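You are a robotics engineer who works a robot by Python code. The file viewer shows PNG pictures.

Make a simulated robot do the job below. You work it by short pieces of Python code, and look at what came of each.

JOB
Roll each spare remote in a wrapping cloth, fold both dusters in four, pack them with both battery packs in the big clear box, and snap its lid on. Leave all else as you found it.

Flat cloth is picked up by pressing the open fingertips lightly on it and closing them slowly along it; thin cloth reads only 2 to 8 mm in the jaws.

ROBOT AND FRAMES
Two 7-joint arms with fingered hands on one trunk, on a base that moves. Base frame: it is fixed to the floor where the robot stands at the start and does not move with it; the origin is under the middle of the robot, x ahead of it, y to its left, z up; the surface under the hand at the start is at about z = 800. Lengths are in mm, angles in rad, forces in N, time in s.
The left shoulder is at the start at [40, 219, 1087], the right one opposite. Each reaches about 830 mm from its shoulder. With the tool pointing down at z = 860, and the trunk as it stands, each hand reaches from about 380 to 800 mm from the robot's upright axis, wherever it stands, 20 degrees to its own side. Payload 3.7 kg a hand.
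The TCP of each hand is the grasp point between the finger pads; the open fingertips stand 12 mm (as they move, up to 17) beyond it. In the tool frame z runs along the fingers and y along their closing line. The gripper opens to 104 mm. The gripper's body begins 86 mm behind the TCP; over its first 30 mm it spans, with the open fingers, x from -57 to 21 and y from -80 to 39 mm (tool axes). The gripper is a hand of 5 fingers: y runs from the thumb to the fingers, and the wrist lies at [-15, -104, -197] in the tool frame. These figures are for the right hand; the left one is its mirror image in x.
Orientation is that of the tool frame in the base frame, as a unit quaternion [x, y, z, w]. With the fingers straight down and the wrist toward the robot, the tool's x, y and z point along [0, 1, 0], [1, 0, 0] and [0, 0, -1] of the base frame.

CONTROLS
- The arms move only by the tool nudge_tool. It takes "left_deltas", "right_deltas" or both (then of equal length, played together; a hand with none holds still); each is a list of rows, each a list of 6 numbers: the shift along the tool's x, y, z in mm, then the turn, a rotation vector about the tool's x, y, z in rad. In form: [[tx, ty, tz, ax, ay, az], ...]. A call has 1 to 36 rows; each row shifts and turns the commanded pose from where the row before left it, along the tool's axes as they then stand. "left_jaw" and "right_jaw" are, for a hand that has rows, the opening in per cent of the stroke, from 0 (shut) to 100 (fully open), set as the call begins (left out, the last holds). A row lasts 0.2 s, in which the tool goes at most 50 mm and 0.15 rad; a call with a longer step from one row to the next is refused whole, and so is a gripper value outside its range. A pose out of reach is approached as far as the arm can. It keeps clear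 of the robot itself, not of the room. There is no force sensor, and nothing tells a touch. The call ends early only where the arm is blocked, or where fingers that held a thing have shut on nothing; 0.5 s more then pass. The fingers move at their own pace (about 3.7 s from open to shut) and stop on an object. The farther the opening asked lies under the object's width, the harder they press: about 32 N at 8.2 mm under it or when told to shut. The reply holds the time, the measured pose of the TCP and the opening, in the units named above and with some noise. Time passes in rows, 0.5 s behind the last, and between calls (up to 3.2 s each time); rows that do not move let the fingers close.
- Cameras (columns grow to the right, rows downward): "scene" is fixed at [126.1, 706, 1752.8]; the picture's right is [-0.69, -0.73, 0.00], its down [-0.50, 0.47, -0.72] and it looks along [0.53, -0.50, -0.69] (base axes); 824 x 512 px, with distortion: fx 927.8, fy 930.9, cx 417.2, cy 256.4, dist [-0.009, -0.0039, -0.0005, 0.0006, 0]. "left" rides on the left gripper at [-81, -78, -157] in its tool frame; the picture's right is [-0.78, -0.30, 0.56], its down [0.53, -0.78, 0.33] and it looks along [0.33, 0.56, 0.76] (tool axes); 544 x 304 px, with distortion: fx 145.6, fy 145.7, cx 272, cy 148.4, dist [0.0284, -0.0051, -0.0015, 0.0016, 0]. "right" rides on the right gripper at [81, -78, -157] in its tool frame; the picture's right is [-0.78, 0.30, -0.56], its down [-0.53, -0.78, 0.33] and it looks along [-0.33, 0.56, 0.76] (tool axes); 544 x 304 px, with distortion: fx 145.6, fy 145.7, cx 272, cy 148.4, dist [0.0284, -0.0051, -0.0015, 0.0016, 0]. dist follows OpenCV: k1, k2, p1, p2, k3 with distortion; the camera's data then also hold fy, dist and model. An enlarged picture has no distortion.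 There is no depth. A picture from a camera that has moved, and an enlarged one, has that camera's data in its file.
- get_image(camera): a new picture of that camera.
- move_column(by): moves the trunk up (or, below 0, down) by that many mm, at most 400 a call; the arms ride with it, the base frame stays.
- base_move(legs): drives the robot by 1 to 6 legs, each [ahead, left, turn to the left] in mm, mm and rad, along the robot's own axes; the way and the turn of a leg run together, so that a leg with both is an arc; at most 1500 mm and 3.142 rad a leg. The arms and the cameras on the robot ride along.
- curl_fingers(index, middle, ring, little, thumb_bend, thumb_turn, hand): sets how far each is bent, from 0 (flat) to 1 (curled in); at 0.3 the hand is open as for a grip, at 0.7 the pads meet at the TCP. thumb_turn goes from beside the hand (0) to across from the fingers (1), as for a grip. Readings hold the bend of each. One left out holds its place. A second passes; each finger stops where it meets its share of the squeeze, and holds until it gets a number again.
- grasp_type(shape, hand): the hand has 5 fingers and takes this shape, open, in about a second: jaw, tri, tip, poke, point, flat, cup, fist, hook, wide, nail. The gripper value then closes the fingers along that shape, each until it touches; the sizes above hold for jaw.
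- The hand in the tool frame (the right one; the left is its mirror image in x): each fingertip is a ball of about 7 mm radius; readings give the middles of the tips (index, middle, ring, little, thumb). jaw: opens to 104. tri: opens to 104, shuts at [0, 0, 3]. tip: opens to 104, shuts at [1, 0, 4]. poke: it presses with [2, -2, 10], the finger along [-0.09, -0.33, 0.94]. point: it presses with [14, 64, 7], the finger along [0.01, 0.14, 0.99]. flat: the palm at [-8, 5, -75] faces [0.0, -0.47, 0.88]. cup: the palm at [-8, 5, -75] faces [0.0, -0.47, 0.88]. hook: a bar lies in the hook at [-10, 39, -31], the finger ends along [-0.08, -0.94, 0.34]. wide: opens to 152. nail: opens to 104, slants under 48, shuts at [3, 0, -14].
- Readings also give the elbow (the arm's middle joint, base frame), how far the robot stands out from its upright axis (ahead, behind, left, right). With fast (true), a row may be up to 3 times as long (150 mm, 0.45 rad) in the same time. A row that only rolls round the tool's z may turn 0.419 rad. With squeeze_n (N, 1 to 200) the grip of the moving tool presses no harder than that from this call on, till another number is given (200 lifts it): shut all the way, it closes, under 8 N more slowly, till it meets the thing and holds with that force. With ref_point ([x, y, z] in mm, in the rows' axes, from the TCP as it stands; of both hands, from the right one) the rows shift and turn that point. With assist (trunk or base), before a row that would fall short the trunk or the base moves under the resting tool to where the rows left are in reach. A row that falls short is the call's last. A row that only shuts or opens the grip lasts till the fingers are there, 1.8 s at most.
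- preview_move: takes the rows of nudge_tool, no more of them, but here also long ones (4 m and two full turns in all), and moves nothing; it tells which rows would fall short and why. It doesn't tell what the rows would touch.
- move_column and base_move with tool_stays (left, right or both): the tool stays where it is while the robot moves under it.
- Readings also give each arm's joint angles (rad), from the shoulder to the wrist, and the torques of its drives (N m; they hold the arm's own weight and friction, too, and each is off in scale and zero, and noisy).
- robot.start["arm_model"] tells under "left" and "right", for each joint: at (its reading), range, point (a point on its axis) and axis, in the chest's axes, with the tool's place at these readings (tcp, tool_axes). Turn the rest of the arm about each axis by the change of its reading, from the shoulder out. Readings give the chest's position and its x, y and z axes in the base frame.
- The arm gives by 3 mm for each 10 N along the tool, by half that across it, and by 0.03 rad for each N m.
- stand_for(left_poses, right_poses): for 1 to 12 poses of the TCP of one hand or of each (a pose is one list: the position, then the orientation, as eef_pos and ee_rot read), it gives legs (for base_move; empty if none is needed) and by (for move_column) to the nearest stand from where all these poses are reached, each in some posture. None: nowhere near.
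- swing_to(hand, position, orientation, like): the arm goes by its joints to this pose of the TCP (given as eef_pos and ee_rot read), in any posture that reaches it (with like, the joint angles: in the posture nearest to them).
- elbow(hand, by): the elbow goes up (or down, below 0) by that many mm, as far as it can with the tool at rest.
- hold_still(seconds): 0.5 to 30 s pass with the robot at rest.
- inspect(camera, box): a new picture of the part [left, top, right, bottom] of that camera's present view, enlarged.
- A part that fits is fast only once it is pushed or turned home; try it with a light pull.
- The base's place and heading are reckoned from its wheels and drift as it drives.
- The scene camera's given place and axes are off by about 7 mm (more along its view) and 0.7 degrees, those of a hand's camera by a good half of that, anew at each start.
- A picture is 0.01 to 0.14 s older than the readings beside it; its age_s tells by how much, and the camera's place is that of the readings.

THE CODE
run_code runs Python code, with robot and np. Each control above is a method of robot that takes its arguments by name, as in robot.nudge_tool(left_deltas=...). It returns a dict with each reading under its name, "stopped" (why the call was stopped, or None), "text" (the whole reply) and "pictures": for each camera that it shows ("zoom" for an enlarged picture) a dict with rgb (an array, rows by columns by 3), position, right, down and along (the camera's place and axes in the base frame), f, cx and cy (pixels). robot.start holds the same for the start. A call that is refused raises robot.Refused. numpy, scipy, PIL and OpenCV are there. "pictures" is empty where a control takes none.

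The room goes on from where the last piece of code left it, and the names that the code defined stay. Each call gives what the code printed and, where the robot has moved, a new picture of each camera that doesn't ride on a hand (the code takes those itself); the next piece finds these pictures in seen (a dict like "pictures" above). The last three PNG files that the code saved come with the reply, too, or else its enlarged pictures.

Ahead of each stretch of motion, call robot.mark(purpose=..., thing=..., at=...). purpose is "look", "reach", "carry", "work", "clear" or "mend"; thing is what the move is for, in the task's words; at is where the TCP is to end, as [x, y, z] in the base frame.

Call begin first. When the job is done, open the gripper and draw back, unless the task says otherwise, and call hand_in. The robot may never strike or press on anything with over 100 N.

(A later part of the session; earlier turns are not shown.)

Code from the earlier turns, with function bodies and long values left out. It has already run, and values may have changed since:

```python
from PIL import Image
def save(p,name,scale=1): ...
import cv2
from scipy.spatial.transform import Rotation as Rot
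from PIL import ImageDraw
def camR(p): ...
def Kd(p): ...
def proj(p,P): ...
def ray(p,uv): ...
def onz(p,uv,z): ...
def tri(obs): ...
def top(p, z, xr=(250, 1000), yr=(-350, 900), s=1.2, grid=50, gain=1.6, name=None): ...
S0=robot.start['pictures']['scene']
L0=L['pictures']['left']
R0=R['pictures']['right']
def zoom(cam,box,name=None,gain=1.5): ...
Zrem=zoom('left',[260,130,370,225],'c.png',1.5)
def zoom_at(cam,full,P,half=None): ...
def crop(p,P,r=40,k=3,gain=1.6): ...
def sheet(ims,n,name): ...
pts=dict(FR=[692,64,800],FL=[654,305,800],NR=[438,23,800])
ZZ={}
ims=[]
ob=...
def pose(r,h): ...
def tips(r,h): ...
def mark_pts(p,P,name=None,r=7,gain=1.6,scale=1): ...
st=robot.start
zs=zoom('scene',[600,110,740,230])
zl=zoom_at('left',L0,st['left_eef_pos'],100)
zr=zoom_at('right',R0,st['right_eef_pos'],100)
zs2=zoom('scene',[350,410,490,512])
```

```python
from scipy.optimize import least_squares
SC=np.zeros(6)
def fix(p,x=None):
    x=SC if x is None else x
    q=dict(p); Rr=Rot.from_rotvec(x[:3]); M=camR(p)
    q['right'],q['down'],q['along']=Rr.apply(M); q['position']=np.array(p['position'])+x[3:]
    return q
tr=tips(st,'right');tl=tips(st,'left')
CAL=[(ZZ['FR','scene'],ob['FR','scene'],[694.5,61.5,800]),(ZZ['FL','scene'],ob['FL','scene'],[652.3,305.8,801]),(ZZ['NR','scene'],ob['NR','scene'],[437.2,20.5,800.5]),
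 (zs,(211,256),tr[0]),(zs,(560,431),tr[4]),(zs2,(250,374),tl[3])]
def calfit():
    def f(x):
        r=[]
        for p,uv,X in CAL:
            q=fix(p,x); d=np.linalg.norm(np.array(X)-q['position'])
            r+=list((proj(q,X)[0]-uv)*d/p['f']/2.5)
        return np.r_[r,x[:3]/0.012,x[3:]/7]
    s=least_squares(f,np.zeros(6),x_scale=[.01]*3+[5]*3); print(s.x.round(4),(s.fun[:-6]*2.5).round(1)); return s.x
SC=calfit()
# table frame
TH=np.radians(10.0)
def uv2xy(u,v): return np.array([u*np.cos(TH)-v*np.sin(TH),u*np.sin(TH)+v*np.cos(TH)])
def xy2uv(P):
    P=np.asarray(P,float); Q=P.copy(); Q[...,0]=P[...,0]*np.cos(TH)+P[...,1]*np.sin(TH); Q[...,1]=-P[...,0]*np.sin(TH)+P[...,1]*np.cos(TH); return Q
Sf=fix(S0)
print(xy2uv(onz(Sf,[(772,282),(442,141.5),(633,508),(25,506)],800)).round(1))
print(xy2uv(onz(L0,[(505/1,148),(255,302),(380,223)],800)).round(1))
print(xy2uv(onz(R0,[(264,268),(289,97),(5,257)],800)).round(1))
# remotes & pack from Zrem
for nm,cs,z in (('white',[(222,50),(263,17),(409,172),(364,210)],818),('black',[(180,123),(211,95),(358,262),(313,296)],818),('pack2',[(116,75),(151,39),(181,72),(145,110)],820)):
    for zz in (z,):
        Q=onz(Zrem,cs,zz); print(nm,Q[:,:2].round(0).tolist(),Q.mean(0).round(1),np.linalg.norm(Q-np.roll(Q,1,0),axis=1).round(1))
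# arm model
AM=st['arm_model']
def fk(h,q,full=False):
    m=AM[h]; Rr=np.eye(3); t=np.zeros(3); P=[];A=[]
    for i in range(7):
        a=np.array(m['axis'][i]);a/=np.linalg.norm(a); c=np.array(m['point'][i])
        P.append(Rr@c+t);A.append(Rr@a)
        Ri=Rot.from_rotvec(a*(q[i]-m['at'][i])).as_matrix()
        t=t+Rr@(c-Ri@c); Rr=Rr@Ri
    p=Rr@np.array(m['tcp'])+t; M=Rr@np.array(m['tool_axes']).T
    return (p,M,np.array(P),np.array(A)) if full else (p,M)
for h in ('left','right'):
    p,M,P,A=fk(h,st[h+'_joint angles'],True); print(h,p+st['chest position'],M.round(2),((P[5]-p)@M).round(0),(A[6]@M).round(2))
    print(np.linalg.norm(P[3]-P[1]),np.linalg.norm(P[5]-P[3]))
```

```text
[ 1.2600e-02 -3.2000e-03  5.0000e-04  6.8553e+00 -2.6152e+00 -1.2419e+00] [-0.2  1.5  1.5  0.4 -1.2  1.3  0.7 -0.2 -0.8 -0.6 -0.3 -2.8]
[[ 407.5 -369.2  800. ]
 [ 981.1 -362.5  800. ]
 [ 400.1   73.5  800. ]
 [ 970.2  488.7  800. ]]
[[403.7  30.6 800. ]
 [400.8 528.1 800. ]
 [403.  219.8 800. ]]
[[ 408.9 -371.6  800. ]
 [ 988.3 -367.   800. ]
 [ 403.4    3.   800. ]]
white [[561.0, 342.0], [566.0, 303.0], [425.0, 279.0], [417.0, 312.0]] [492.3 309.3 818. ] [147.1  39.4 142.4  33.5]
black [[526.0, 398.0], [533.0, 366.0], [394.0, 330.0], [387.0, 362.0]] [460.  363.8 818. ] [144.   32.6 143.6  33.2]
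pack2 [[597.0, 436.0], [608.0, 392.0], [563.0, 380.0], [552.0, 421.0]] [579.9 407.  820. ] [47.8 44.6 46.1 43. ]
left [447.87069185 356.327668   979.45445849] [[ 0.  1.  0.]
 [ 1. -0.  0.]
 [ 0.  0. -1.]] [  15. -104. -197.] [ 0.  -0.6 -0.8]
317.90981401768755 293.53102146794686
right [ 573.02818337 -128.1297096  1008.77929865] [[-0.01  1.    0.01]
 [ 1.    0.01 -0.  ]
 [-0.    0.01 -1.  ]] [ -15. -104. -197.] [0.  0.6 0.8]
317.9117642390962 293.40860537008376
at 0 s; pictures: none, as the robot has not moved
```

```python
from scipy.spatial.transform import Slerp
R0m=Rot.from_matrix(np.array([[0,1,0],[1,0,0],[0,0,-1.]]).T)
def ori(yaw=0,tilt=0,lean=0):
    # yaw: heading of tool y from +u (deg); tilt>0: fingers point toward tool +y; lean>0: fingers point toward tool +x
    return Rot.from_euler('z',TH+np.radians(yaw))*R0m*Rot.from_euler('x',-np.radians(tilt))*Rot.from_euler('y',np.radians(lean))
def W(u,v,z): return np.r_[uv2xy(u,v),z]
def T(u,v,z,yaw=0,tilt=0,lean=0): return (W(u,v,z),ori(yaw,tilt,lean))
def ik(h,P,base,q0=None,dz=0,w=0.02):
    # base=(u,v,heading rel. table deg)
    Rb=Rot.from_euler('z',TH+np.radians(base[2])); c=W(base[0],base[1],1086.8+dz)+Rb.apply([3,1,0])
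    p=Rb.inv().apply(P[0]-c); M=(Rb.inv()*P[1])
    q0=np.array(last[h+'_joint angles'] if q0 is None else q0); rg=np.array(AM[h]['range'])
    q0=np.clip(q0,rg[:,0]+.01,rg[:,1]-.01)
    def f(q):
        a,b=fk(h,q); return np.r_[(a-p)/100,(Rot.from_matrix(b)*M.inv()).as_rotvec()*2,w*0.1*(q-q0)]
    s=least_squares(f,q0,bounds=(rg[:,0],rg[:,1]))
    a,b,Pj,A=fk(h,s.x,True)
    return s.x,np.linalg.norm(s.fun[:6])*100,xy2uv(Rb.apply(Pj)+c)
last=st
def ikshow(h,Ps,base,dz=0,q0=None):
    for P in Ps:
        q0,e,J=ik(h,P,base,q0,dz); print(h,xy2uv(P[0]).round(0),'err %.1f'%e,q0.round(2),'elb',J[3].round(0),'wr',J[5].round(0))
    return q0
for base in [(40,160,0),(80,160,0)]:
    print(base)
    ikshow('left',[T(538,219,900,-90),T(538,219,815,-90),T(565,110,815,-90),T(565,175,812,-90),T(565,130,850,-90,-30),T(565,100,835,-90,-60)],base)
    ikshow('right',[T(565,-30,900,45),T(565,-30,812,90),T(565,80,920,90,-25),T(565,170,830,90,-55)],base)
print(xy2uv([[492.3,309.3,0],[460,363.8,0],[579.9,407,0],[694.5,61.5,0],[652.3,305.8,0],[437.2,20.5,0],[400,266,0],[622,460,0],[368,422,0],[328,665,0]]).round(0))
```

```text
(40, 160, 0)
left [538. 219. 900.] err 0.0 [ 0.99  0.28 -0.54  1.49  1.29 -1.77 -0.72] elb [348. 455. 933.] wr [ 553.  323. 1097.]
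left [538. 219. 815.] err 0.0 [ 0.84  0.29 -0.58  1.46  1.22 -1.63 -0.85] elb [321. 460. 896.] wr [ 553.  323. 1012.]
left [565. 110. 815.] err 0.0 [ 0.97  0.03 -0.68  1.17  1.11 -1.52 -0.83] elb [352. 376. 922.] wr [ 580.  214. 1012.]
left [565. 175. 812.] err 0.0 [ 0.92  0.17 -0.63  1.27  1.17 -1.57 -0.88] elb [342. 421. 911.] wr [ 580.  279. 1009.]
left [565. 130. 850.] err 0.0 [ 1.23 -0.13 -0.9   0.95  0.93 -1.79 -0.71] elb [380. 322. 995.] wr [ 580.  122. 1073.]
left [565. 100. 835.] err 29.2 [ 1.46 -0.4  -1.57  0.54  1.23 -1.72 -0.66] elb [ 363.  236. 1056.] wr [ 551.   12. 1035.]
right [565. -30. 900.] err 0.0 [ 0.77  0.32 -0.12  1.74  0.82 -1.85 -0.34] elb [ 305. -158.  884.] wr [ 502. -115. 1097.]
right [565. -30. 812.] err 0.0 [ 0.8   0.31 -0.19  1.3   1.08 -1.89 -1.19] elb [ 312. -154.  891.] wr [ 580. -134. 1009.]
right [565.  80. 920.] err 0.0 [ 1.22  0.13 -0.69  1.25  1.03 -2.01 -0.75] elb [383. -88. 993.] wr [ 580.   69. 1143.]
right [565. 170. 830.] err 0.0 [ 1.32 -0.38 -1.08  0.48  0.72 -1.84 -0.82] elb [ 362.   75. 1026.] wr [ 580.  272. 1029.]
(80, 160, 0)
left [538. 219. 900.] err 0.0 [ 0.92  0.33 -0.54  1.69  1.32 -1.77 -0.6 ] elb [373. 471. 918.] wr [ 553.  323. 1097.]
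left [538. 219. 815.] err 0.0 [ 0.76  0.36 -0.59  1.66  1.24 -1.63 -0.74] elb [341. 479. 881.] wr [ 553.  323. 1012.]
left [565. 110. 815.] err 0.0 [ 0.89  0.09 -0.71  1.4   1.11 -1.54 -0.71] elb [377. 394. 900.] wr [ 580.  214. 1012.]
left [565. 175. 812.] err 0.0 [ 0.84  0.23 -0.65  1.49  1.18 -1.59 -0.77] elb [364. 440. 892.] wr [ 580.  279. 1009.]
left [565. 130. 850.] err 0.0 [ 1.15 -0.07 -0.92  1.2   0.96 -1.87 -0.56] elb [414. 342. 971.] wr [ 580.  122. 1073.]
left [565. 100. 835.] err 12.5 [ 1.44 -0.4  -1.57  0.63  1.25 -1.8  -0.56] elb [ 403.  236. 1051.] wr [ 569.   -5. 1029.]
right [565. -30. 900.] err 0.0 [ 0.68  0.34 -0.08  1.91  0.85 -1.92 -0.27] elb [ 326. -163.  867.] wr [ 502. -115. 1097.]
right [565. -30. 812.] err 0.0 [ 0.68  0.34 -0.15  1.51  1.12 -1.94 -1.1 ] elb [ 325. -163.  867.] wr [ 580. -134. 1009.]
right [565.  80. 920.] err 0.0 [ 1.19  0.22 -0.77  1.47  1.17 -2.01 -0.59] elb [ 416. -116.  984.] wr [ 580.   69. 1143.]
right [565. 170. 830.] err 0.0 [ 1.25 -0.24 -1.19  0.88  0.87 -1.97 -0.6 ] elb [ 412.   33. 1000.] wr [ 580.  272. 1029.]
[[539. 219.   0.]
 [516. 278.   0.]
 [642. 300.   0.]
 [695. -60.   0.]
 [695. 188.   0.]
 [434. -56.   0.]
 [440. 192.   0.]
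 [692. 345.   0.]
 [436. 352.   0.]
 [438. 598.   0.]]
at 0 s; pictures: none, as the robot has not moved
```

```python
a=zoom('left',[160,200,400,304],'a.png',2.0)
b=zoom('left',[340,130,544,304],'b.png',2.5)
c=zoom('right',[0,200,260,304],'c.png',2.0)
for z in (0,150,300):
    print(z,xy2uv(onz(L0,[(437,235),(450,200),(490,186),(329,270),(297,300)],z)).round(0).tolist())
```

```text
0 [[230.0, 88.0, 0.0], [315.0, -74.0, 0.0], [290.0, -223.0, 0.0], [311.0, 664.0, 0.0], [267.0, 957.0, 0.0]]
150 [[254.0, 103.0, 150.0], [328.0, -37.0, 150.0], [306.0, -166.0, 150.0], [325.0, 604.0, 150.0], [287.0, 858.0, 150.0]]
300 [[279.0, 119.0, 300.0], [341.0, 1.0, 300.0], [323.0, -109.0, 300.0], [339.0, 544.0, 300.0], [306.0, 759.0, 300.0]]
at 0 s; pictures: a.png, b.png, c.png
```

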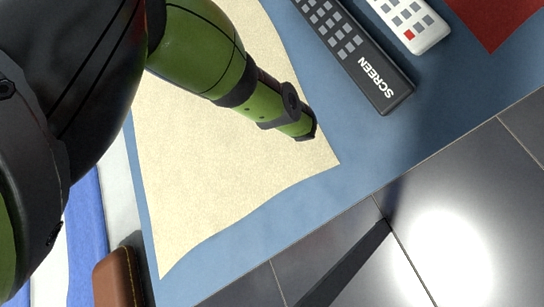

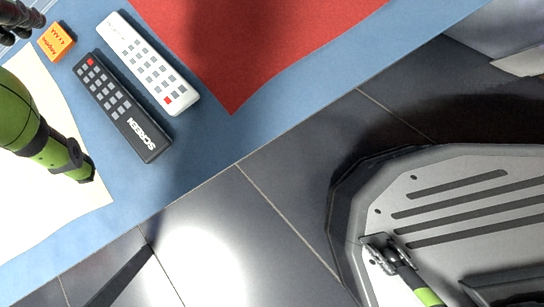

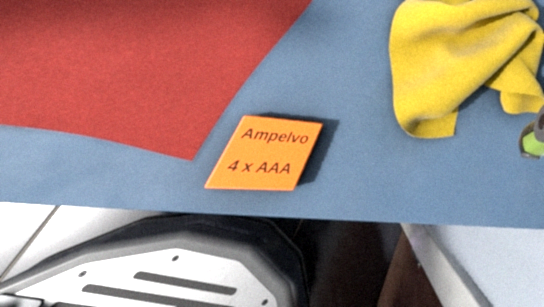

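```python
CMD={}
TIPLOG=[]
def upd(r):
    global last
    last=r
    for h in ('left','right'): TIPLOG.append((h,r[h+'_shape'],r[h+'_finger_gap'],r[h+'_fingertips'],r[h+'_bend']))
    return r
def sync(h=None):
    for k in ([h] if h else ['left','right']): CMD[k]=pose(last,k)
def show(r=None,hs=('left','right')):
    r=r or last
    print('t',r['time_s'],'stopped',r['stopped'])
    for h in hs:
        p,Rr=pose(r,h); e=xy2uv(p)-xy2uv(CMD[h][0]); a=np.degrees((CMD[h][1].inv()*Rr).as_rotvec())
        print(' ',h,xy2uv(p).round(1),'err',e.round(1),a.round(1),'gap',r[h+'_finger_gap'],'elb',xy2uv(r[h+'_elbow']).round(0),'q',np.round(r[h+'_joint angles'],2).tolist())
def drive(u,v,hd=0,**kw):
    x,y,th=last['robot x, y, heading']; tgt=uv2xy(u,v); dth=TH+np.radians(hd)-th
    d=tgt-[x,y]; a=-(th+dth/2); d=np.array([d[0]*np.cos(a)-d[1]*np.sin(a),d[0]*np.sin(a)+d[1]*np.cos(a)])/np.sinc(dth/2/np.pi)
    r=upd(robot.base_move(legs=[[float(d[0]),float(d[1]),float(dth)]],**kw)); sync()
    b=r['robot x, y, heading']; print('base',xy2uv([b[0],b[1]]).round(1),round(np.degrees(b[2]-TH),2),r['stopped']); return r
def dense(P0,wps,rnd=0,n=60):
    # polyline through poses, corners rounded by rnd mm
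    Ps=[P0]+list(wps); pos=[];rots=[]
    for A,B in zip(Ps[:-1],Ps[1:]):
        L_=max(np.linalg.norm(B[0]-A[0]),(A[1].inv()*B[1]).magnitude()*250,1e-3); m=max(int(np.ceil(L_/1.0)),1)
        t=np.arange(1,m+1)/m; pos.append(A[0]+np.outer(t,B[0]-A[0])); rots.append(Slerp([0,1],Rot.concatenate([A[1],B[1]]))(t).as_quat())
    pos=np.vstack([P0[0][None]]+pos); q=np.vstack([P0[1].as_quat()[None]]+rots)
    for i in range(1,len(q)):
        if q[i]@q[i-1]<0: q[i]*=-1
    if rnd and len(pos)>4:
        X=np.c_[pos,q]; Y=X.copy(); N=len(X)
        for i in range(N):
            k=int(min(rnd,i,N-1-i)); Y[i]=X[i-k:i+k+1].mean(0)
        pos,q=Y[:,:3],Y[:,3:]
    return pos,Rot.from_quat(q)
def timing(pos,rot,step,ang):
    c=np.maximum(np.linalg.norm(np.diff(pos,axis=0),axis=1)/step,(rot[:-1].inv()*rot[1:]).magnitude()/ang)+1e-9
    return np.r_[0,np.cumsum(c)]
def ease(n):
    if n<=2: w=np.ones(n)
    else:
        w=np.ones(n); w[0]=.5; w[-1]=.4
        if n>=6: w[1]=.85; w[-2]=.75
    return np.cumsum(w)/w.sum(),w.sum()
def rows_from(P0,Ps):
    out=[];A=P0
    for B in Ps:
        out.append([float(x) for x in np.r_[A[1].inv().apply(B[0]-A[0]),(A[1].inv()*B[1]).as_rotvec()]]); A=B
    return out
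def plan(paths,step=40,ang=0.13,rnd=25,nmin=1):
    D={h:dense(CMD[h],w,rnd) for h,w in paths.items() if w}
    C={h:timing(*D[h],step,ang) for h in D}
    tot=max(c[-1] for c in C.values()); n=nmin
    while ease(n)[1]<tot-1e-6: n+=1
    s=ease(n)[0]; out={}
    for h,(pos,rot) in D.items():
        t=np.clip(s*C[h][-1],0,C[h][-1]); P=np.stack([np.interp(t,C[h],pos[:,k]) for k in range(3)],1); Rr=Slerp(C[h],rot)(t)
        out[h]=[(P[i],Rr[i]) for i in range(n)]
    return out
def play(seq,lj=None,rj=None,quiet=False,**kw):
    n=len(next(iter(seq.values()))); i=0
    while i<n:
        m=n-i if n-i<=36 else min(36,(n-i+1)//2); a=dict(kw)
        for h in seq: a[h+'_deltas']=rows_from(CMD[h],seq[h][i:i+m])
        if i==0:
            if lj is not None: a['left_jaw']=float(lj)
            if rj is not None: a['right_jaw']=float(rj)
        r=upd(robot.nudge_tool(**a))
        for h in seq: CMD[h]=seq[h][i+m-1]
        i+=m
        if r['stopped']:
            print('STOPPED',r['stopped']); print(r['text'][:600]); show(r,list(seq)); sync(); return r
    if not quiet: show(r,list(seq))
    return r
def go(left=None,right=None,lj=None,rj=None,step=40,ang=0.13,rnd=25,nmin=1,quiet=False,**kw):
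    return play(plan(dict(left=left,right=right),step,ang,rnd,nmin),lj,rj,quiet,**kw)
def prev(left=None,right=None,step=45,ang=0.14,rnd=25):
    seq=plan(dict(left=left,right=right),step,ang,rnd)
    a={h+'_deltas':rows_from(CMD[h],seq[h]) for h in seq}
    r=robot.preview_move(**a); print(len(next(iter(seq.values()))),'rows:',r['text'][:700]); return r
def mk(purpose,thing,P): robot.mark(purpose=purpose,thing=thing,at=[float(x) for x in (P[0] if isinstance(P,tuple) else P)])
def pct(mm): return float(np.clip(mm/104*100,0,100))
def topuv(p,z,ur=(380,1000),vr=(-380,650),s=1.4,grid=50,gain=1.6,name=None,pts=None):
    us=np.arange(ur[1],ur[0],-1/s); vs=np.arange(vr[1],vr[0],-1/s)
    U,V=np.meshgrid(us,vs,indexing='ij'); X,Y=uv2xy(U,V)
    uv=np.nan_to_num(proj(p,np.c_[X.ravel(),Y.ravel(),np.full(X.size,z)]),nan=-1000).astype(np.float32)
    im=cv2.remap(np.asarray(p['rgb']).astype(np.uint8),uv[:,0].reshape(X.shape),uv[:,1].reshape(X.shape),cv2.INTER_CUBIC)
    I=Image.fromarray(np.clip(im*float(gain),0,255).astype(np.uint8)); d=ImageDraw.Draw(I,'RGBA')
    if grid:
        for x in range(int(np.ceil(ur[0]/grid))*grid,int(ur[1])+1,grid):
            v=(ur[1]-x)*s; d.line([(0,v),(I.width,v)],fill=(255,255,255,50)); d.text((2,v),str(x),fill=(255,255,0,255))
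        for y in range(int(np.ceil(vr[0]/grid))*grid,int(vr[1])+1,grid):
            u=(vr[1]-y)*s; d.line([(u,0),(u,I.height)],fill=(255,255,255,50)); d.text((u+1,2),str(y),fill=(255,255,0,255))
    if pts is not None:
        for q in pts:
            a,b=(vr[1]-q[1])*s,(ur[1]-q[0])*s; d.ellipse([a-7*s,b-7*s,a+7*s,b+7*s],outline=(255,0,255,255))
    if name: I.save(name)
    return I
def pic(cam):
    p=robot.get_image(camera=cam)['pictures'][cam]
    return fix(p) if cam=='scene' else p
def zbox(cam,full,Ps,pad=10):
    uv=proj(full,np.array(Ps)); H,Wd=full['rgb'].shape[:2]
    l,t=np.nanmin(uv,0)-pad; r,b=np.nanmax(uv,0)+pad
    z=zoom(cam,[int(max(l,0)),int(max(t,0)),int(min(r,Wd)),int(min(b,H))])
    return fix(z) if cam=='scene' else z
def zreg(cam,ur,vr,z=800,z2=None,pad=4):
    full=pic(cam); return zbox(cam,full,[W(u,v,zz) for u in ur for v in vr for zz in (z,z2 or z)],pad)
def sv(p,name=None,gain=1.6,scale=1):
    im=Image.fromarray(np.clip(p['rgb']*float(gain),0,255).astype(np.uint8))
    if scale!=1: im=im.resize((int(im.width*scale),int(im.height*scale)),Image.BICUBIC)
    if name: im.save(name)
    return im
sync()
P=T(539,219,900,-89.3)
mk('reach','white remote (projector)',T(539,219,815))
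drive(70,130,0)
show()
prev(left=[P])
```

```text
base [ 67.2 130.5] -0.09 None
t 1.8 stopped None
  left [517.6 494.4 976. ] err [0. 0. 0.] [0. 0. 0.] gap 103.6 elb [234. 622. 972.] q [0.72, 1.01, -0.11, 2.05, 1.06, -1.8, 0.47]
  right [ 645.4   10.8 1005.7] err [0. 0. 0.] [0. 0. 0.] gap 103.6 elb [ 403. -114.  967.] q [1.12, 0.12, -0.38, 1.62, 0.3, -2.01, 0.42]
13 rows: every row is in reach
left fingertips at the last pose, as now bent (base frame): [[497.0, 249.0, 899.0], [514.0, 251.0, 898.0], [531.0, 254.0, 902.0], [545.0, 259.0, 921.0], [481.0, 365.0, 900.0]]
at 2 s; pictures: scene
```

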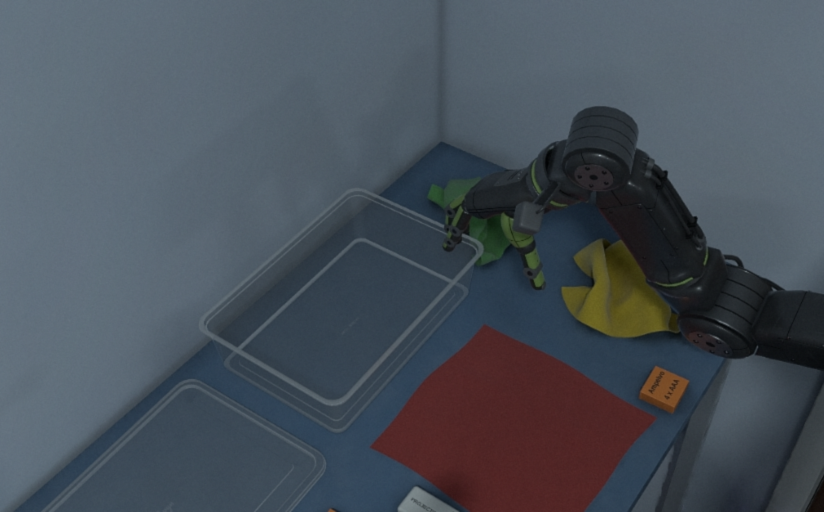

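```python
L1=pic('left');R1=pic('right');S1=pic('scene')
topuv(L1,800,name='a.png');topuv(R1,800,name='b.png')
sheet([sv(L1,scale=2),sv(R1,scale=2)],1,'c.png')
ZL1=zreg('left',(430,680),(190,340)); ZR1=zreg('right',(430,680),(190,340))
ZS1=zreg('scene',(560,700),(170,330))
```

```text
at 2 s; pictures: a.png, b.png, c.png
```

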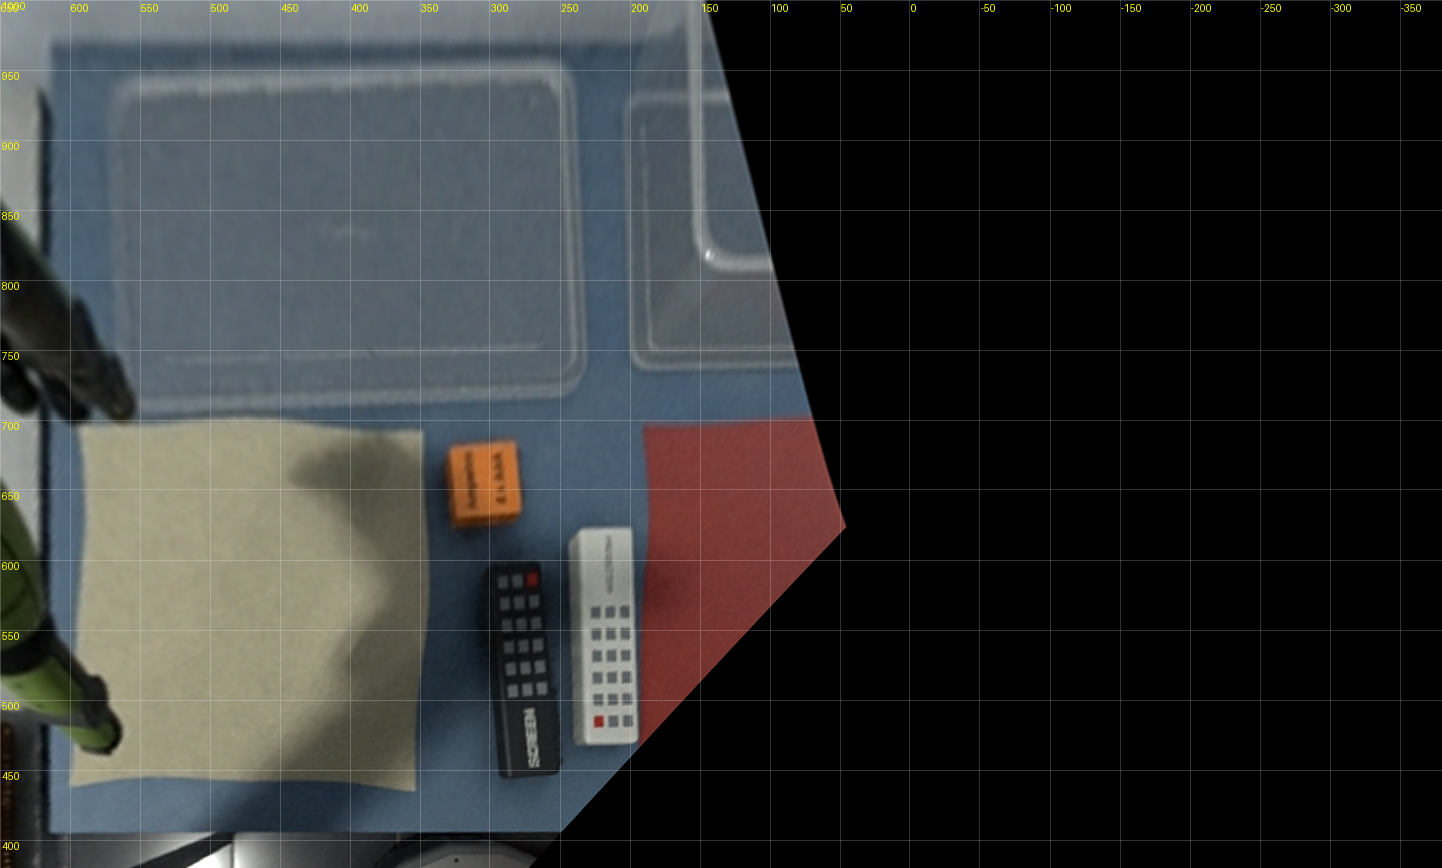

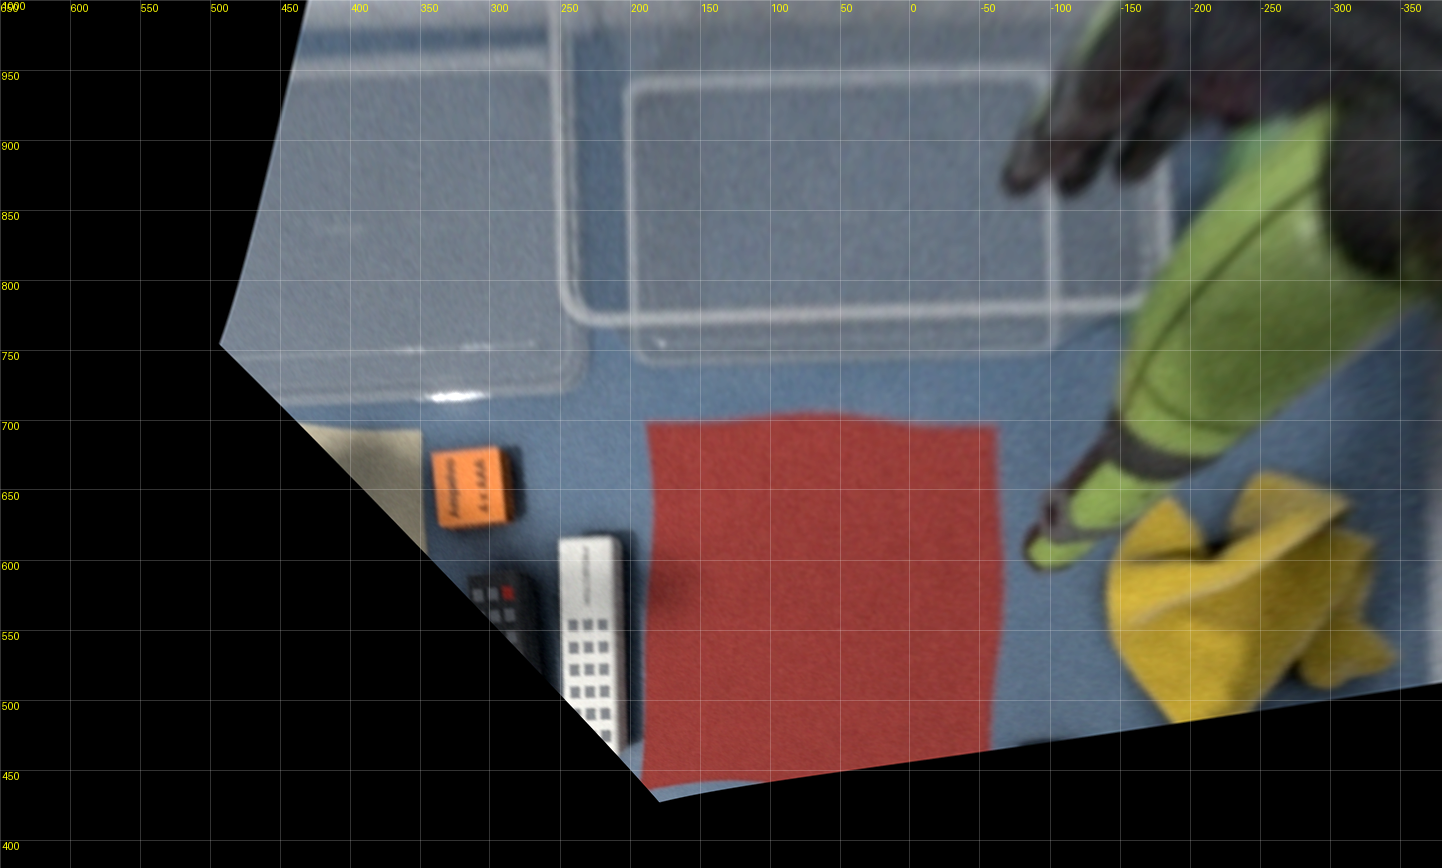

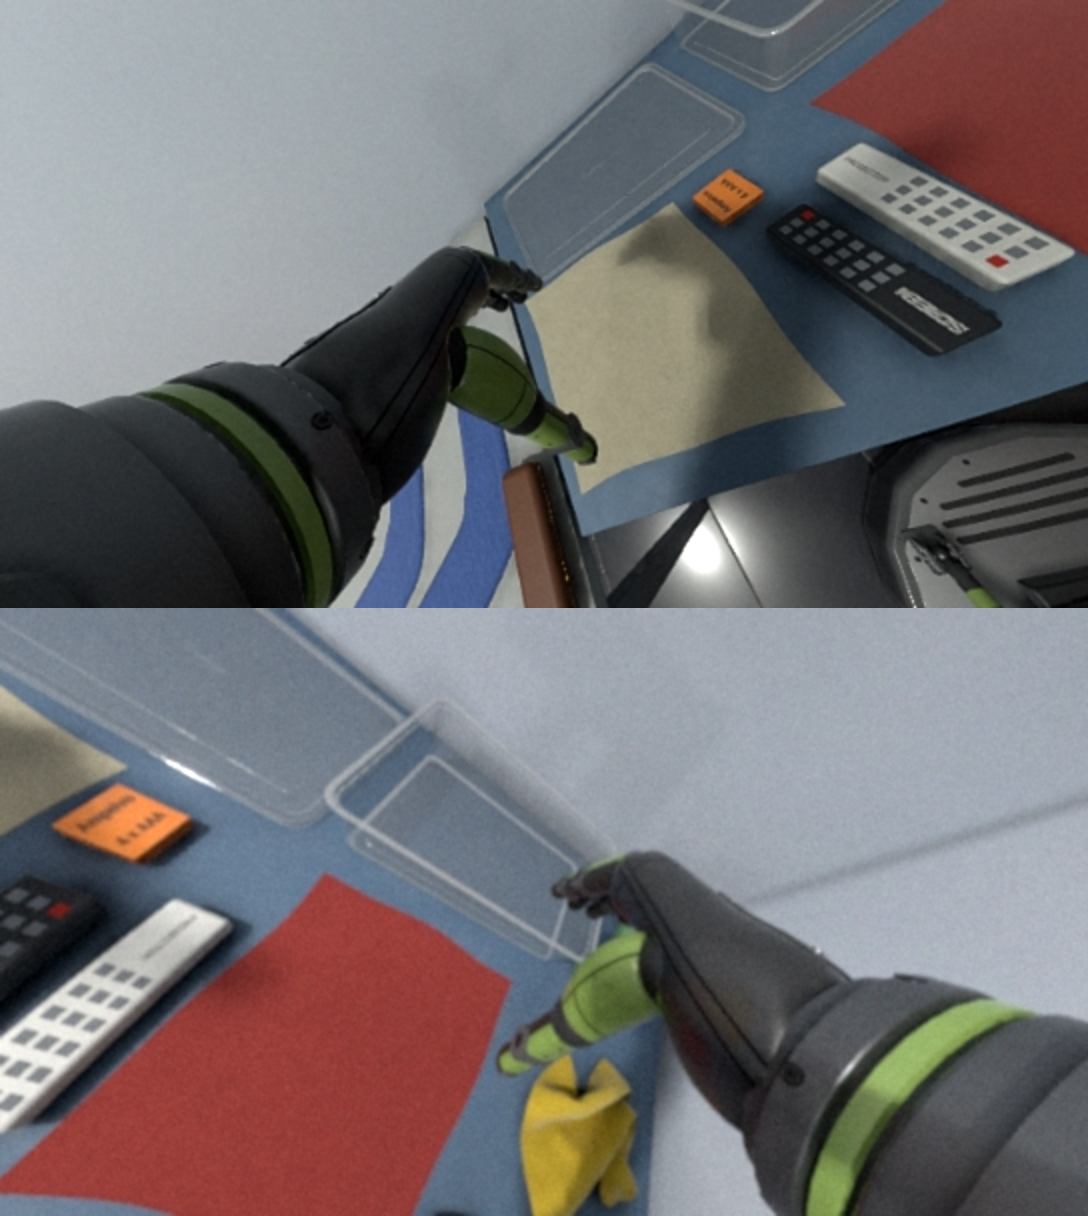

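```python
print(xy2uv(onz(L1,[(353,250)],0)))
sheet([topuv(p,815,(430,690),(180,340),s=3,grid=20,gain=1.5) for p in (ZL1,ZR1,Zrem)],3,'a.png')
```

```text
[[312.65970385 652.61102446   0.        ]]
at 2 s; pictures: a.png
```

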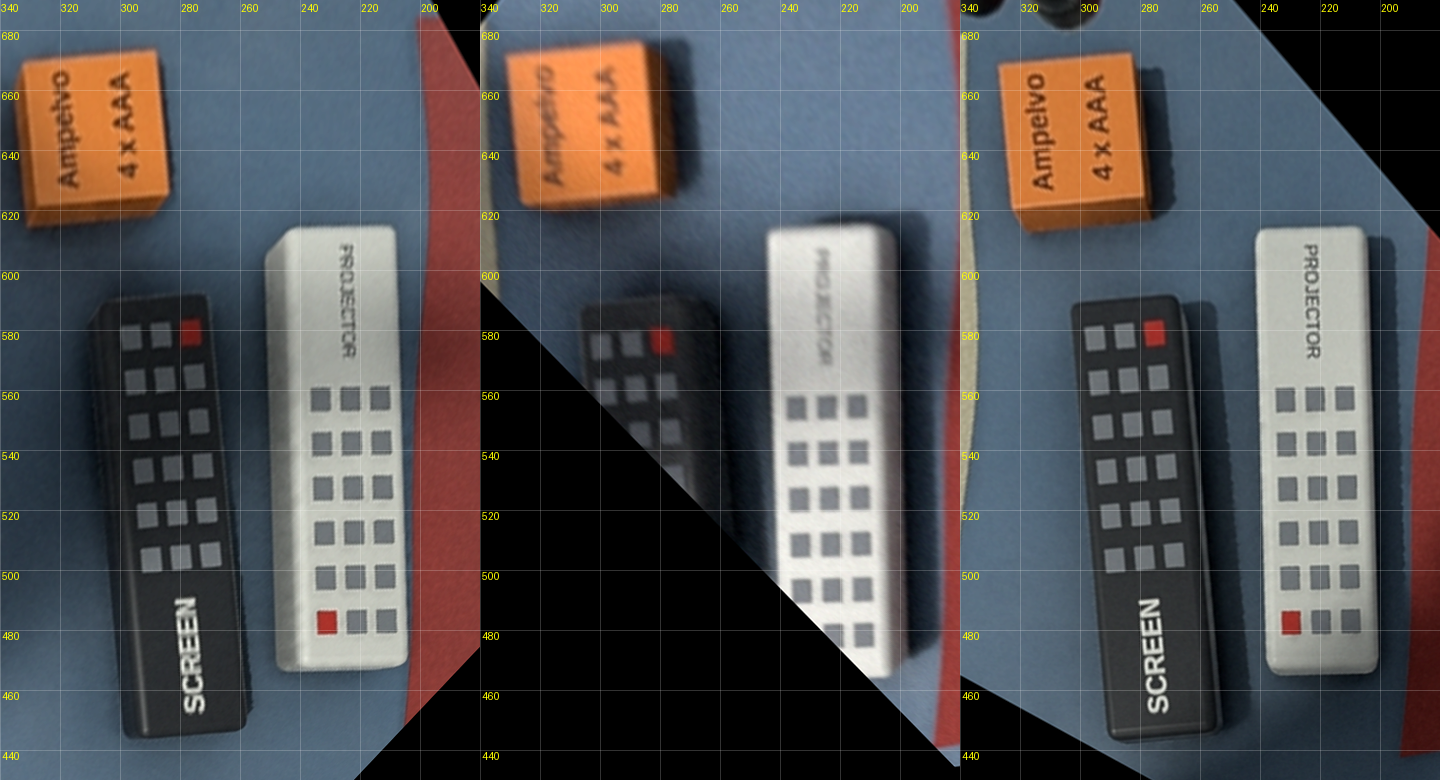

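```python
mk('reach','white remote (projector)',T(540,222,819))
r=go(left=[T(535,260,930,-75),T(540,222,855,-88.7)],right=[T(590,-50,960,60),T(566,-60,910,80)],lj=pct(45),rj=pct(30),rnd=50)
print(r['left_fingertips'],r['right_fingertips'])
L2=pic('left');R2=pic('right')
zl=zbox('left',L2,[W(u,v,z) for u in (460,620) for v in (180,300) for z in (800,860)])
zr=zbox('right',R2,[W(u,v,z) for u in (460,620) for v in (180,300) for z in (800,860)])
sheet([mark_pts(zl,tips(last,'left')),mark_pts(zr,tips(last,'left')),sv(L2),sv(R2)],2,'a.png')
topuv(zl,815,(430,690),(160,340),s=3,grid=20,gain=1.5,name='b.png',pts=xy2uv(tips(last,'left')))
```

```text
t 5.8 stopped None
  left [538.3 220.7 856.9] err [-1.7 -1.3  1.9] [-0.2 -0.1 -0.1] gap 44.8 elb [343. 485. 918.] q [0.89, 0.46, -0.64, 1.66, 1.39, -1.62, -0.69]
  right [564.8 -62.4 911.2] err [-1.2 -2.4  1.2] [-0.2 -0.2  0.2] gap 30.3 elb [ 334. -263.  946.] q [0.94, 0.62, -0.44, 1.59, 1.46, -1.74, -0.72]
[[-5.8, 29.3, 4.0], [11.2, 30.2, 4.1], [26.7, 29.6, 0.1], [41.4, 31.6, -11.7], [-0.4, -29.8, 3.1]] [[5.4, 22.4, 4.3], [-11.0, 23.0, 3.5], [-27.4, 23.0, -0.2], [-43.2, 25.2, -12.1], [0.3, -21.9, 3.4]]
at 6 s; pictures: scene, a.png, b.png
```

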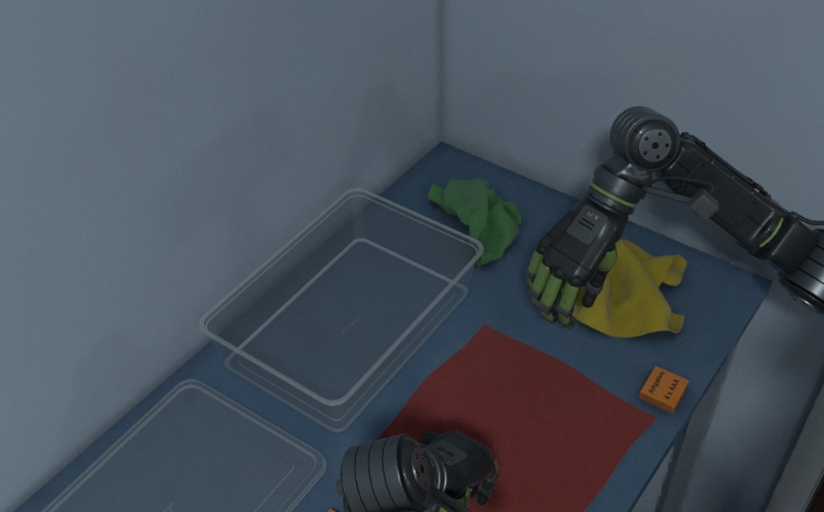

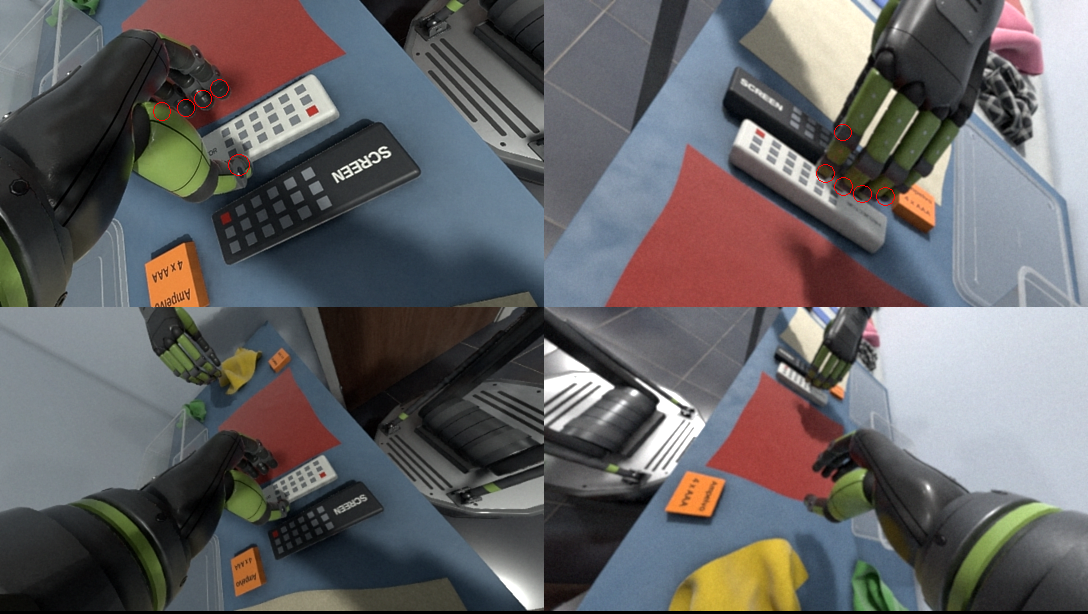

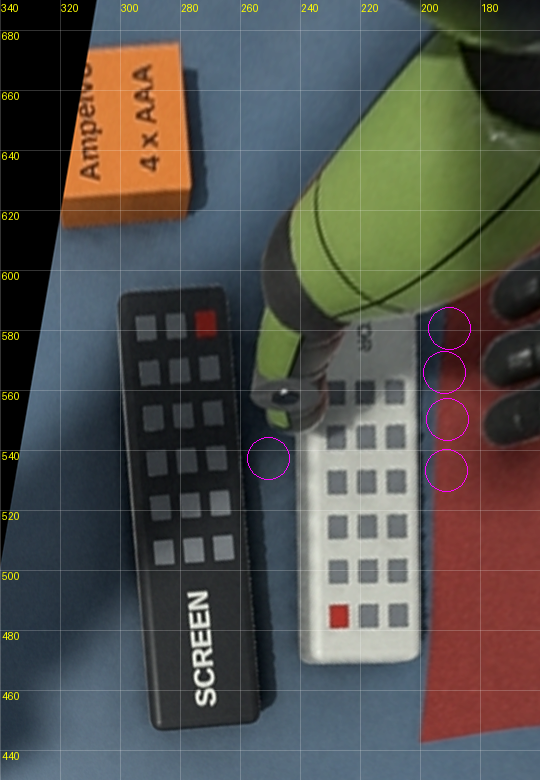

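```python
sync()
def hold(h,n=1): return {k:[CMD[k]]*n for k in ([h] if isinstance(h,str) else h)}
go(left=[T(542,218.5,815,-88.7)],step=25)
r=play(hold('left'),lj=0,squeeze_n=12)
print(r['left_fingertips'])
L3=pic('left');R3=pic('right')
zl=zbox('left',L3,[W(u,v,z) for u in (460,620) for v in (180,300) for z in (800,830)])
zr=zbox('right',R3,[W(u,v,z) for u in (460,620) for v in (180,300) for z in (800,830)])
sheet([sv(zl),sv(zr)],2,'a.png')
```

```text
t 6.7 stopped None
  left [542.4 217.7 815. ] err [ 0.4 -0.8  0. ] [0.1 0.2 0. ] gap 44.8 elb [333. 483. 903.] q [0.83, 0.46, -0.67, 1.62, 1.34, -1.55, -0.76]
t 8.0 stopped None
  left [542.8 218.4 814.8] err [ 0.8 -0.1 -0.2] [0.1 0.2 0. ] gap 33.7 elb [333. 483. 903.] q [0.83, 0.46, -0.67, 1.62, 1.34, -1.55, -0.77]
[[-6.2, 23.1, 3.8], [10.9, 22.0, 2.0], [28.1, 21.7, 0.2], [42.6, 20.3, -11.7], [-0.7, -24.4, 3.0]]
at 8 s; pictures: scene, a.png
```

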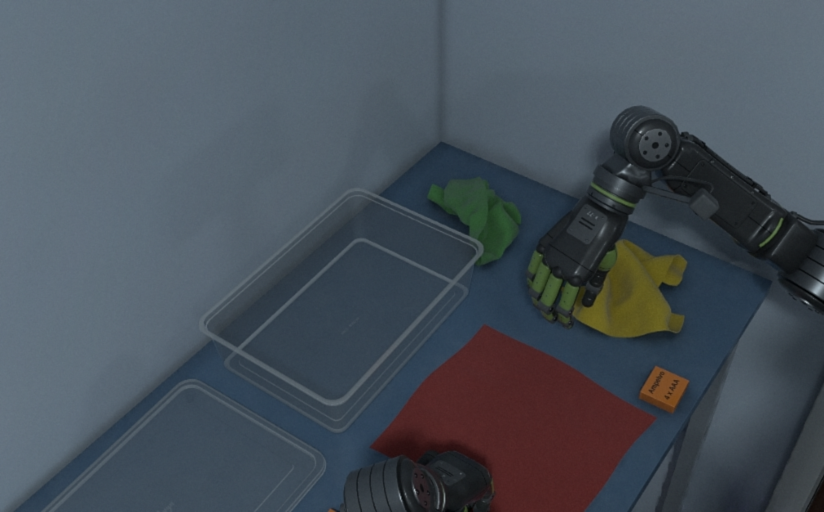

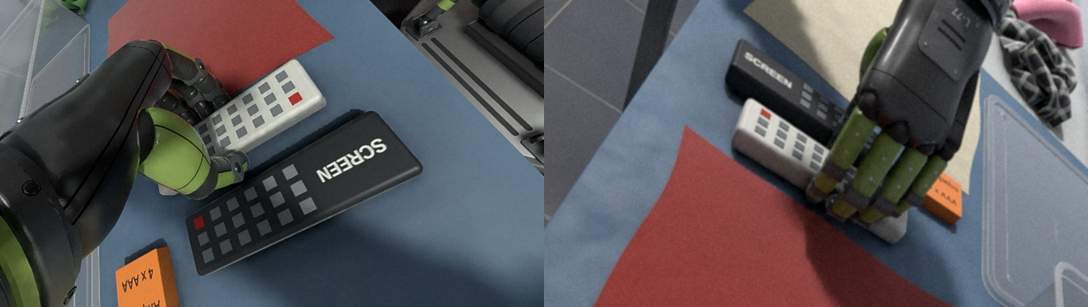

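```python
mk('carry','white remote onto the red wrapping cloth',T(571,96,817))
go(left=[T(544,216,850,-88.7),T(571,96,850,-90),T(571,96,816.5,-90)],step=35,rnd=20)
r=play(hold('left'),lj=pct(44))
mk('reach','left edge of the red wrapping cloth',T(568,160,812))
go(left=[T(571,96,850,-90),T(568,158,850,-90)],step=35,rnd=15)
L3=pic('left');R3=pic('right')
zl=zbox('left',L3,[W(u,v,z) for u in (430,700) for v in (40,220) for z in (800,830)])
zr=zbox('right',R3,[W(u,v,z) for u in (430,700) for v in (40,220) for z in (800,830)])
sheet([sv(zl),sv(zr)],2,'a.png')
sheet([topuv(p,801,(420,720),(20,260),s=2.5,grid=20,gain=1.5,pts=xy2uv(tips(last,'left'))) for p in (zl,zr)],2,'b.png')
```

```text
t 9.8 stopped None
  left [571.2  96.2 815.9] err [ 0.2  0.2 -0.6] [0.2 0.2 0.2] gap 33.7 elb [377. 386. 920.] q [0.97, 0.15, -0.8, 1.34, 1.22, -1.47, -0.73]
t 10.9 stopped None
  left [571.5  95.9 815.8] err [ 0.5 -0.1 -0.7] [0.2 0.2 0.2] gap 44.0 elb [378. 386. 921.] q [0.97, 0.15, -0.8, 1.33, 1.22, -1.47, -0.73]
t 12.2 stopped None
  left [568.1 157.3 849.3] err [ 0.1 -0.7 -0.7] [-0.   0.2  0.2] gap 44.0 elb [372. 430. 927.] q [0.98, 0.28, -0.72, 1.46, 1.31, -1.57, -0.73]
at 12 s; pictures: scene, a.png, b.png
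```

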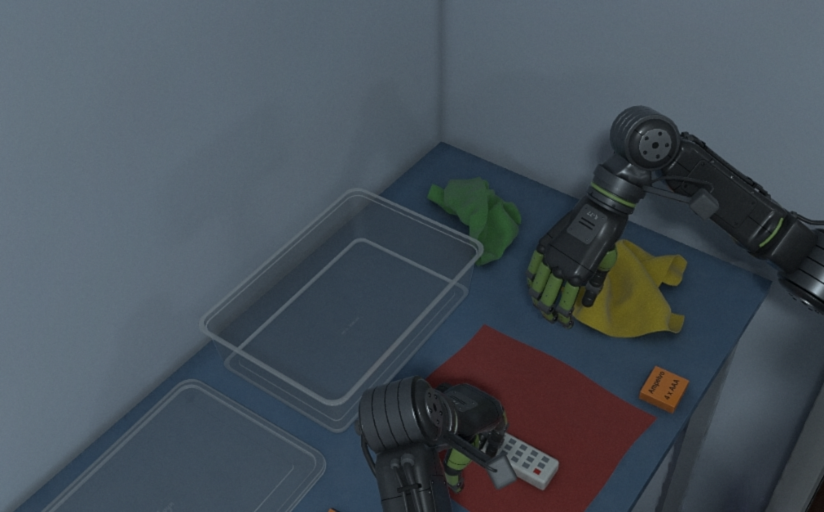

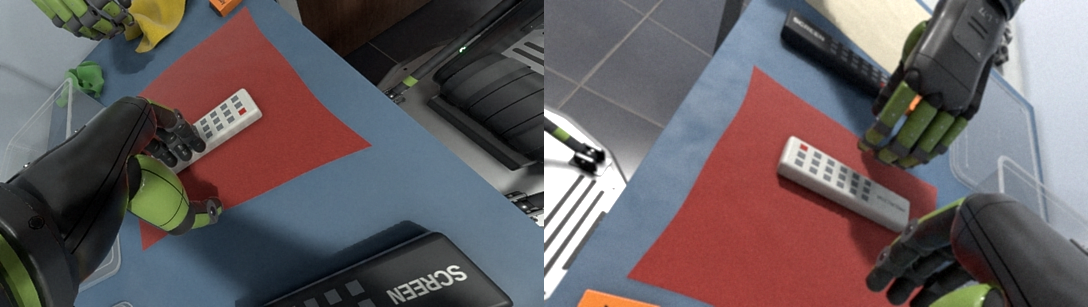

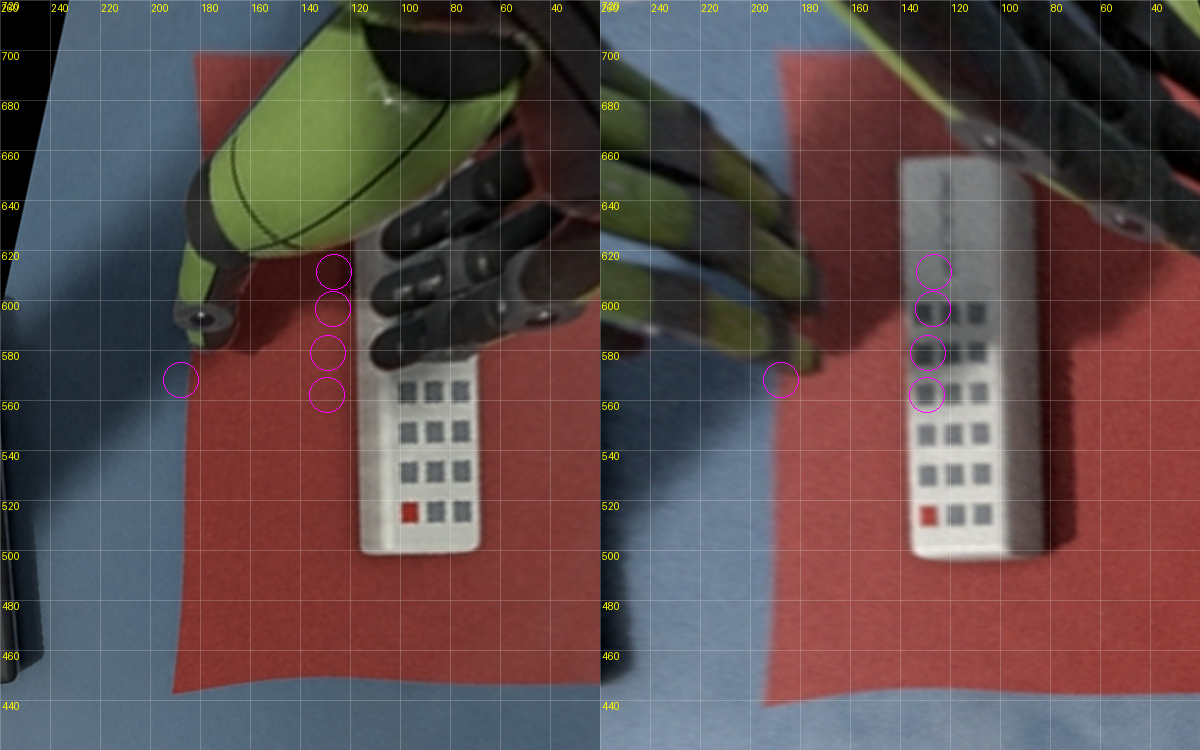

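```python
print(last['left_joint torques'])
go(left=[T(566,160.5,810,-90)],lj=pct(23),step=12)
print(last['left_fingertips'],last['left_joint torques'],last['left_bend'])
def look2(ur,vr,zs=(800,840),name='a.png',cams=('left','right'),gain=1.6,sc=1.4):
    out={}
    for c in cams:
        f=pic(c); out[c]=zbox(c,f,[W(u,v,z) for u in ur for v in vr for z in zs],4)
    if name: sheet([sv(out[c],gain=gain if c!='scene' else 1.7,scale=sc if c!='scene' else sc*544/824) for c in cams],2,name)
    return out
o=look2((530,610),(120,200))
```

```text
[15.8, -0.7, 4.86, 2.79, 0.59, 0.28, 0.06]
t 13.6 stopped None
  left [566.8 159.5 812.2] err [ 0.8 -1.   2.2] [-0.1  0.2  0.2] gap 24.1 elb [360. 433. 911.] q [0.91, 0.3, -0.74, 1.44, 1.28, -1.52, -0.79]
[[-5.8, 16.6, 3.2], [10.5, 18.6, 2.4], [27.2, 14.8, -0.2], [43.0, 16.3, -12.2], [0.4, -15.3, 2.0]] [12.2, 0.53, 4.11, 2.38, 0.01, -0.07, -0.13] [0.64, 0.62, 0.65, 0.65, 0.62, 1.0]
at 14 s; pictures: scene, a.png
```

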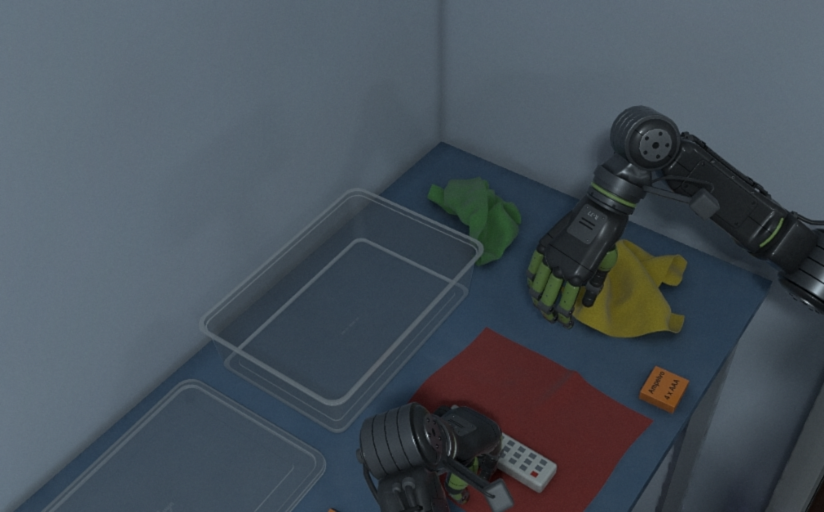

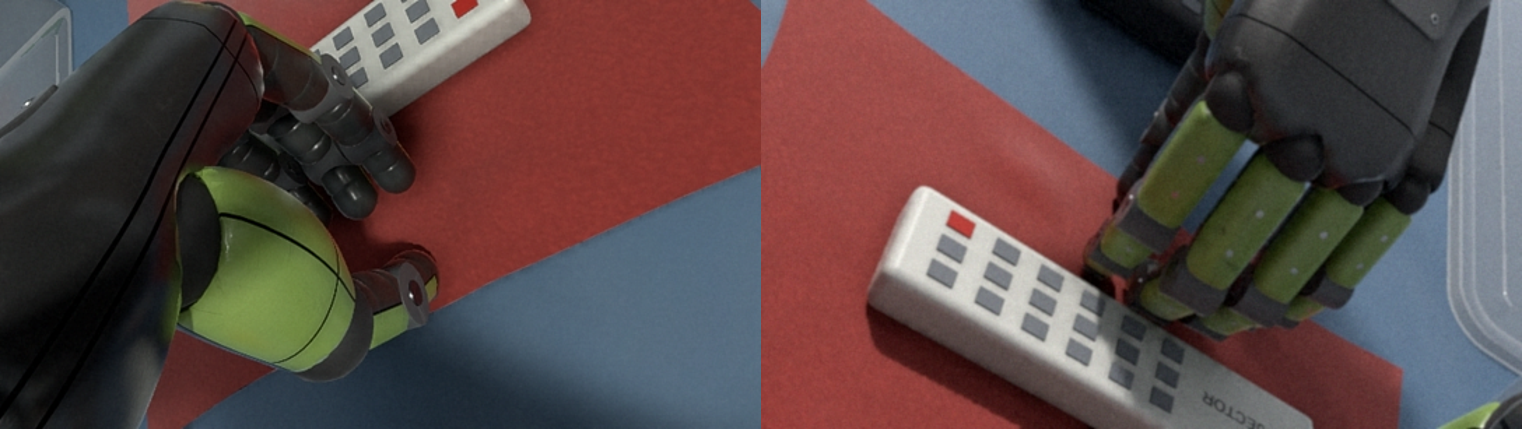

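```python
seq=[T(566,160.5-2*k,811.5,-90) for k in (1,2,3,4)]
r=play({'left':seq+[seq[-1]]},lj=0,squeeze_n=15)
print(last['left_fingertips'],last['left_bend'])
o=look2((520,620),(110,200),cams=('left','right'))
```

```text
t 15.8 stopped None
  left [566.4 151.9 814.6] err [ 0.4 -0.6  3.1] [0.1 0.2 0.2] gap 0.0 elb [364. 427. 912.] q [0.92, 0.28, -0.75, 1.44, 1.27, -1.51, -0.77]
[[-6.1, 4.9, 4.3], [11.4, 4.3, 5.1], [27.8, 0.1, -0.2], [43.4, 2.0, -11.8], [-0.3, -9.1, 4.7]] [0.69, 0.7, 0.72, 0.72, 0.7, 1.0]
at 19 s; pictures: scene, a.png
```

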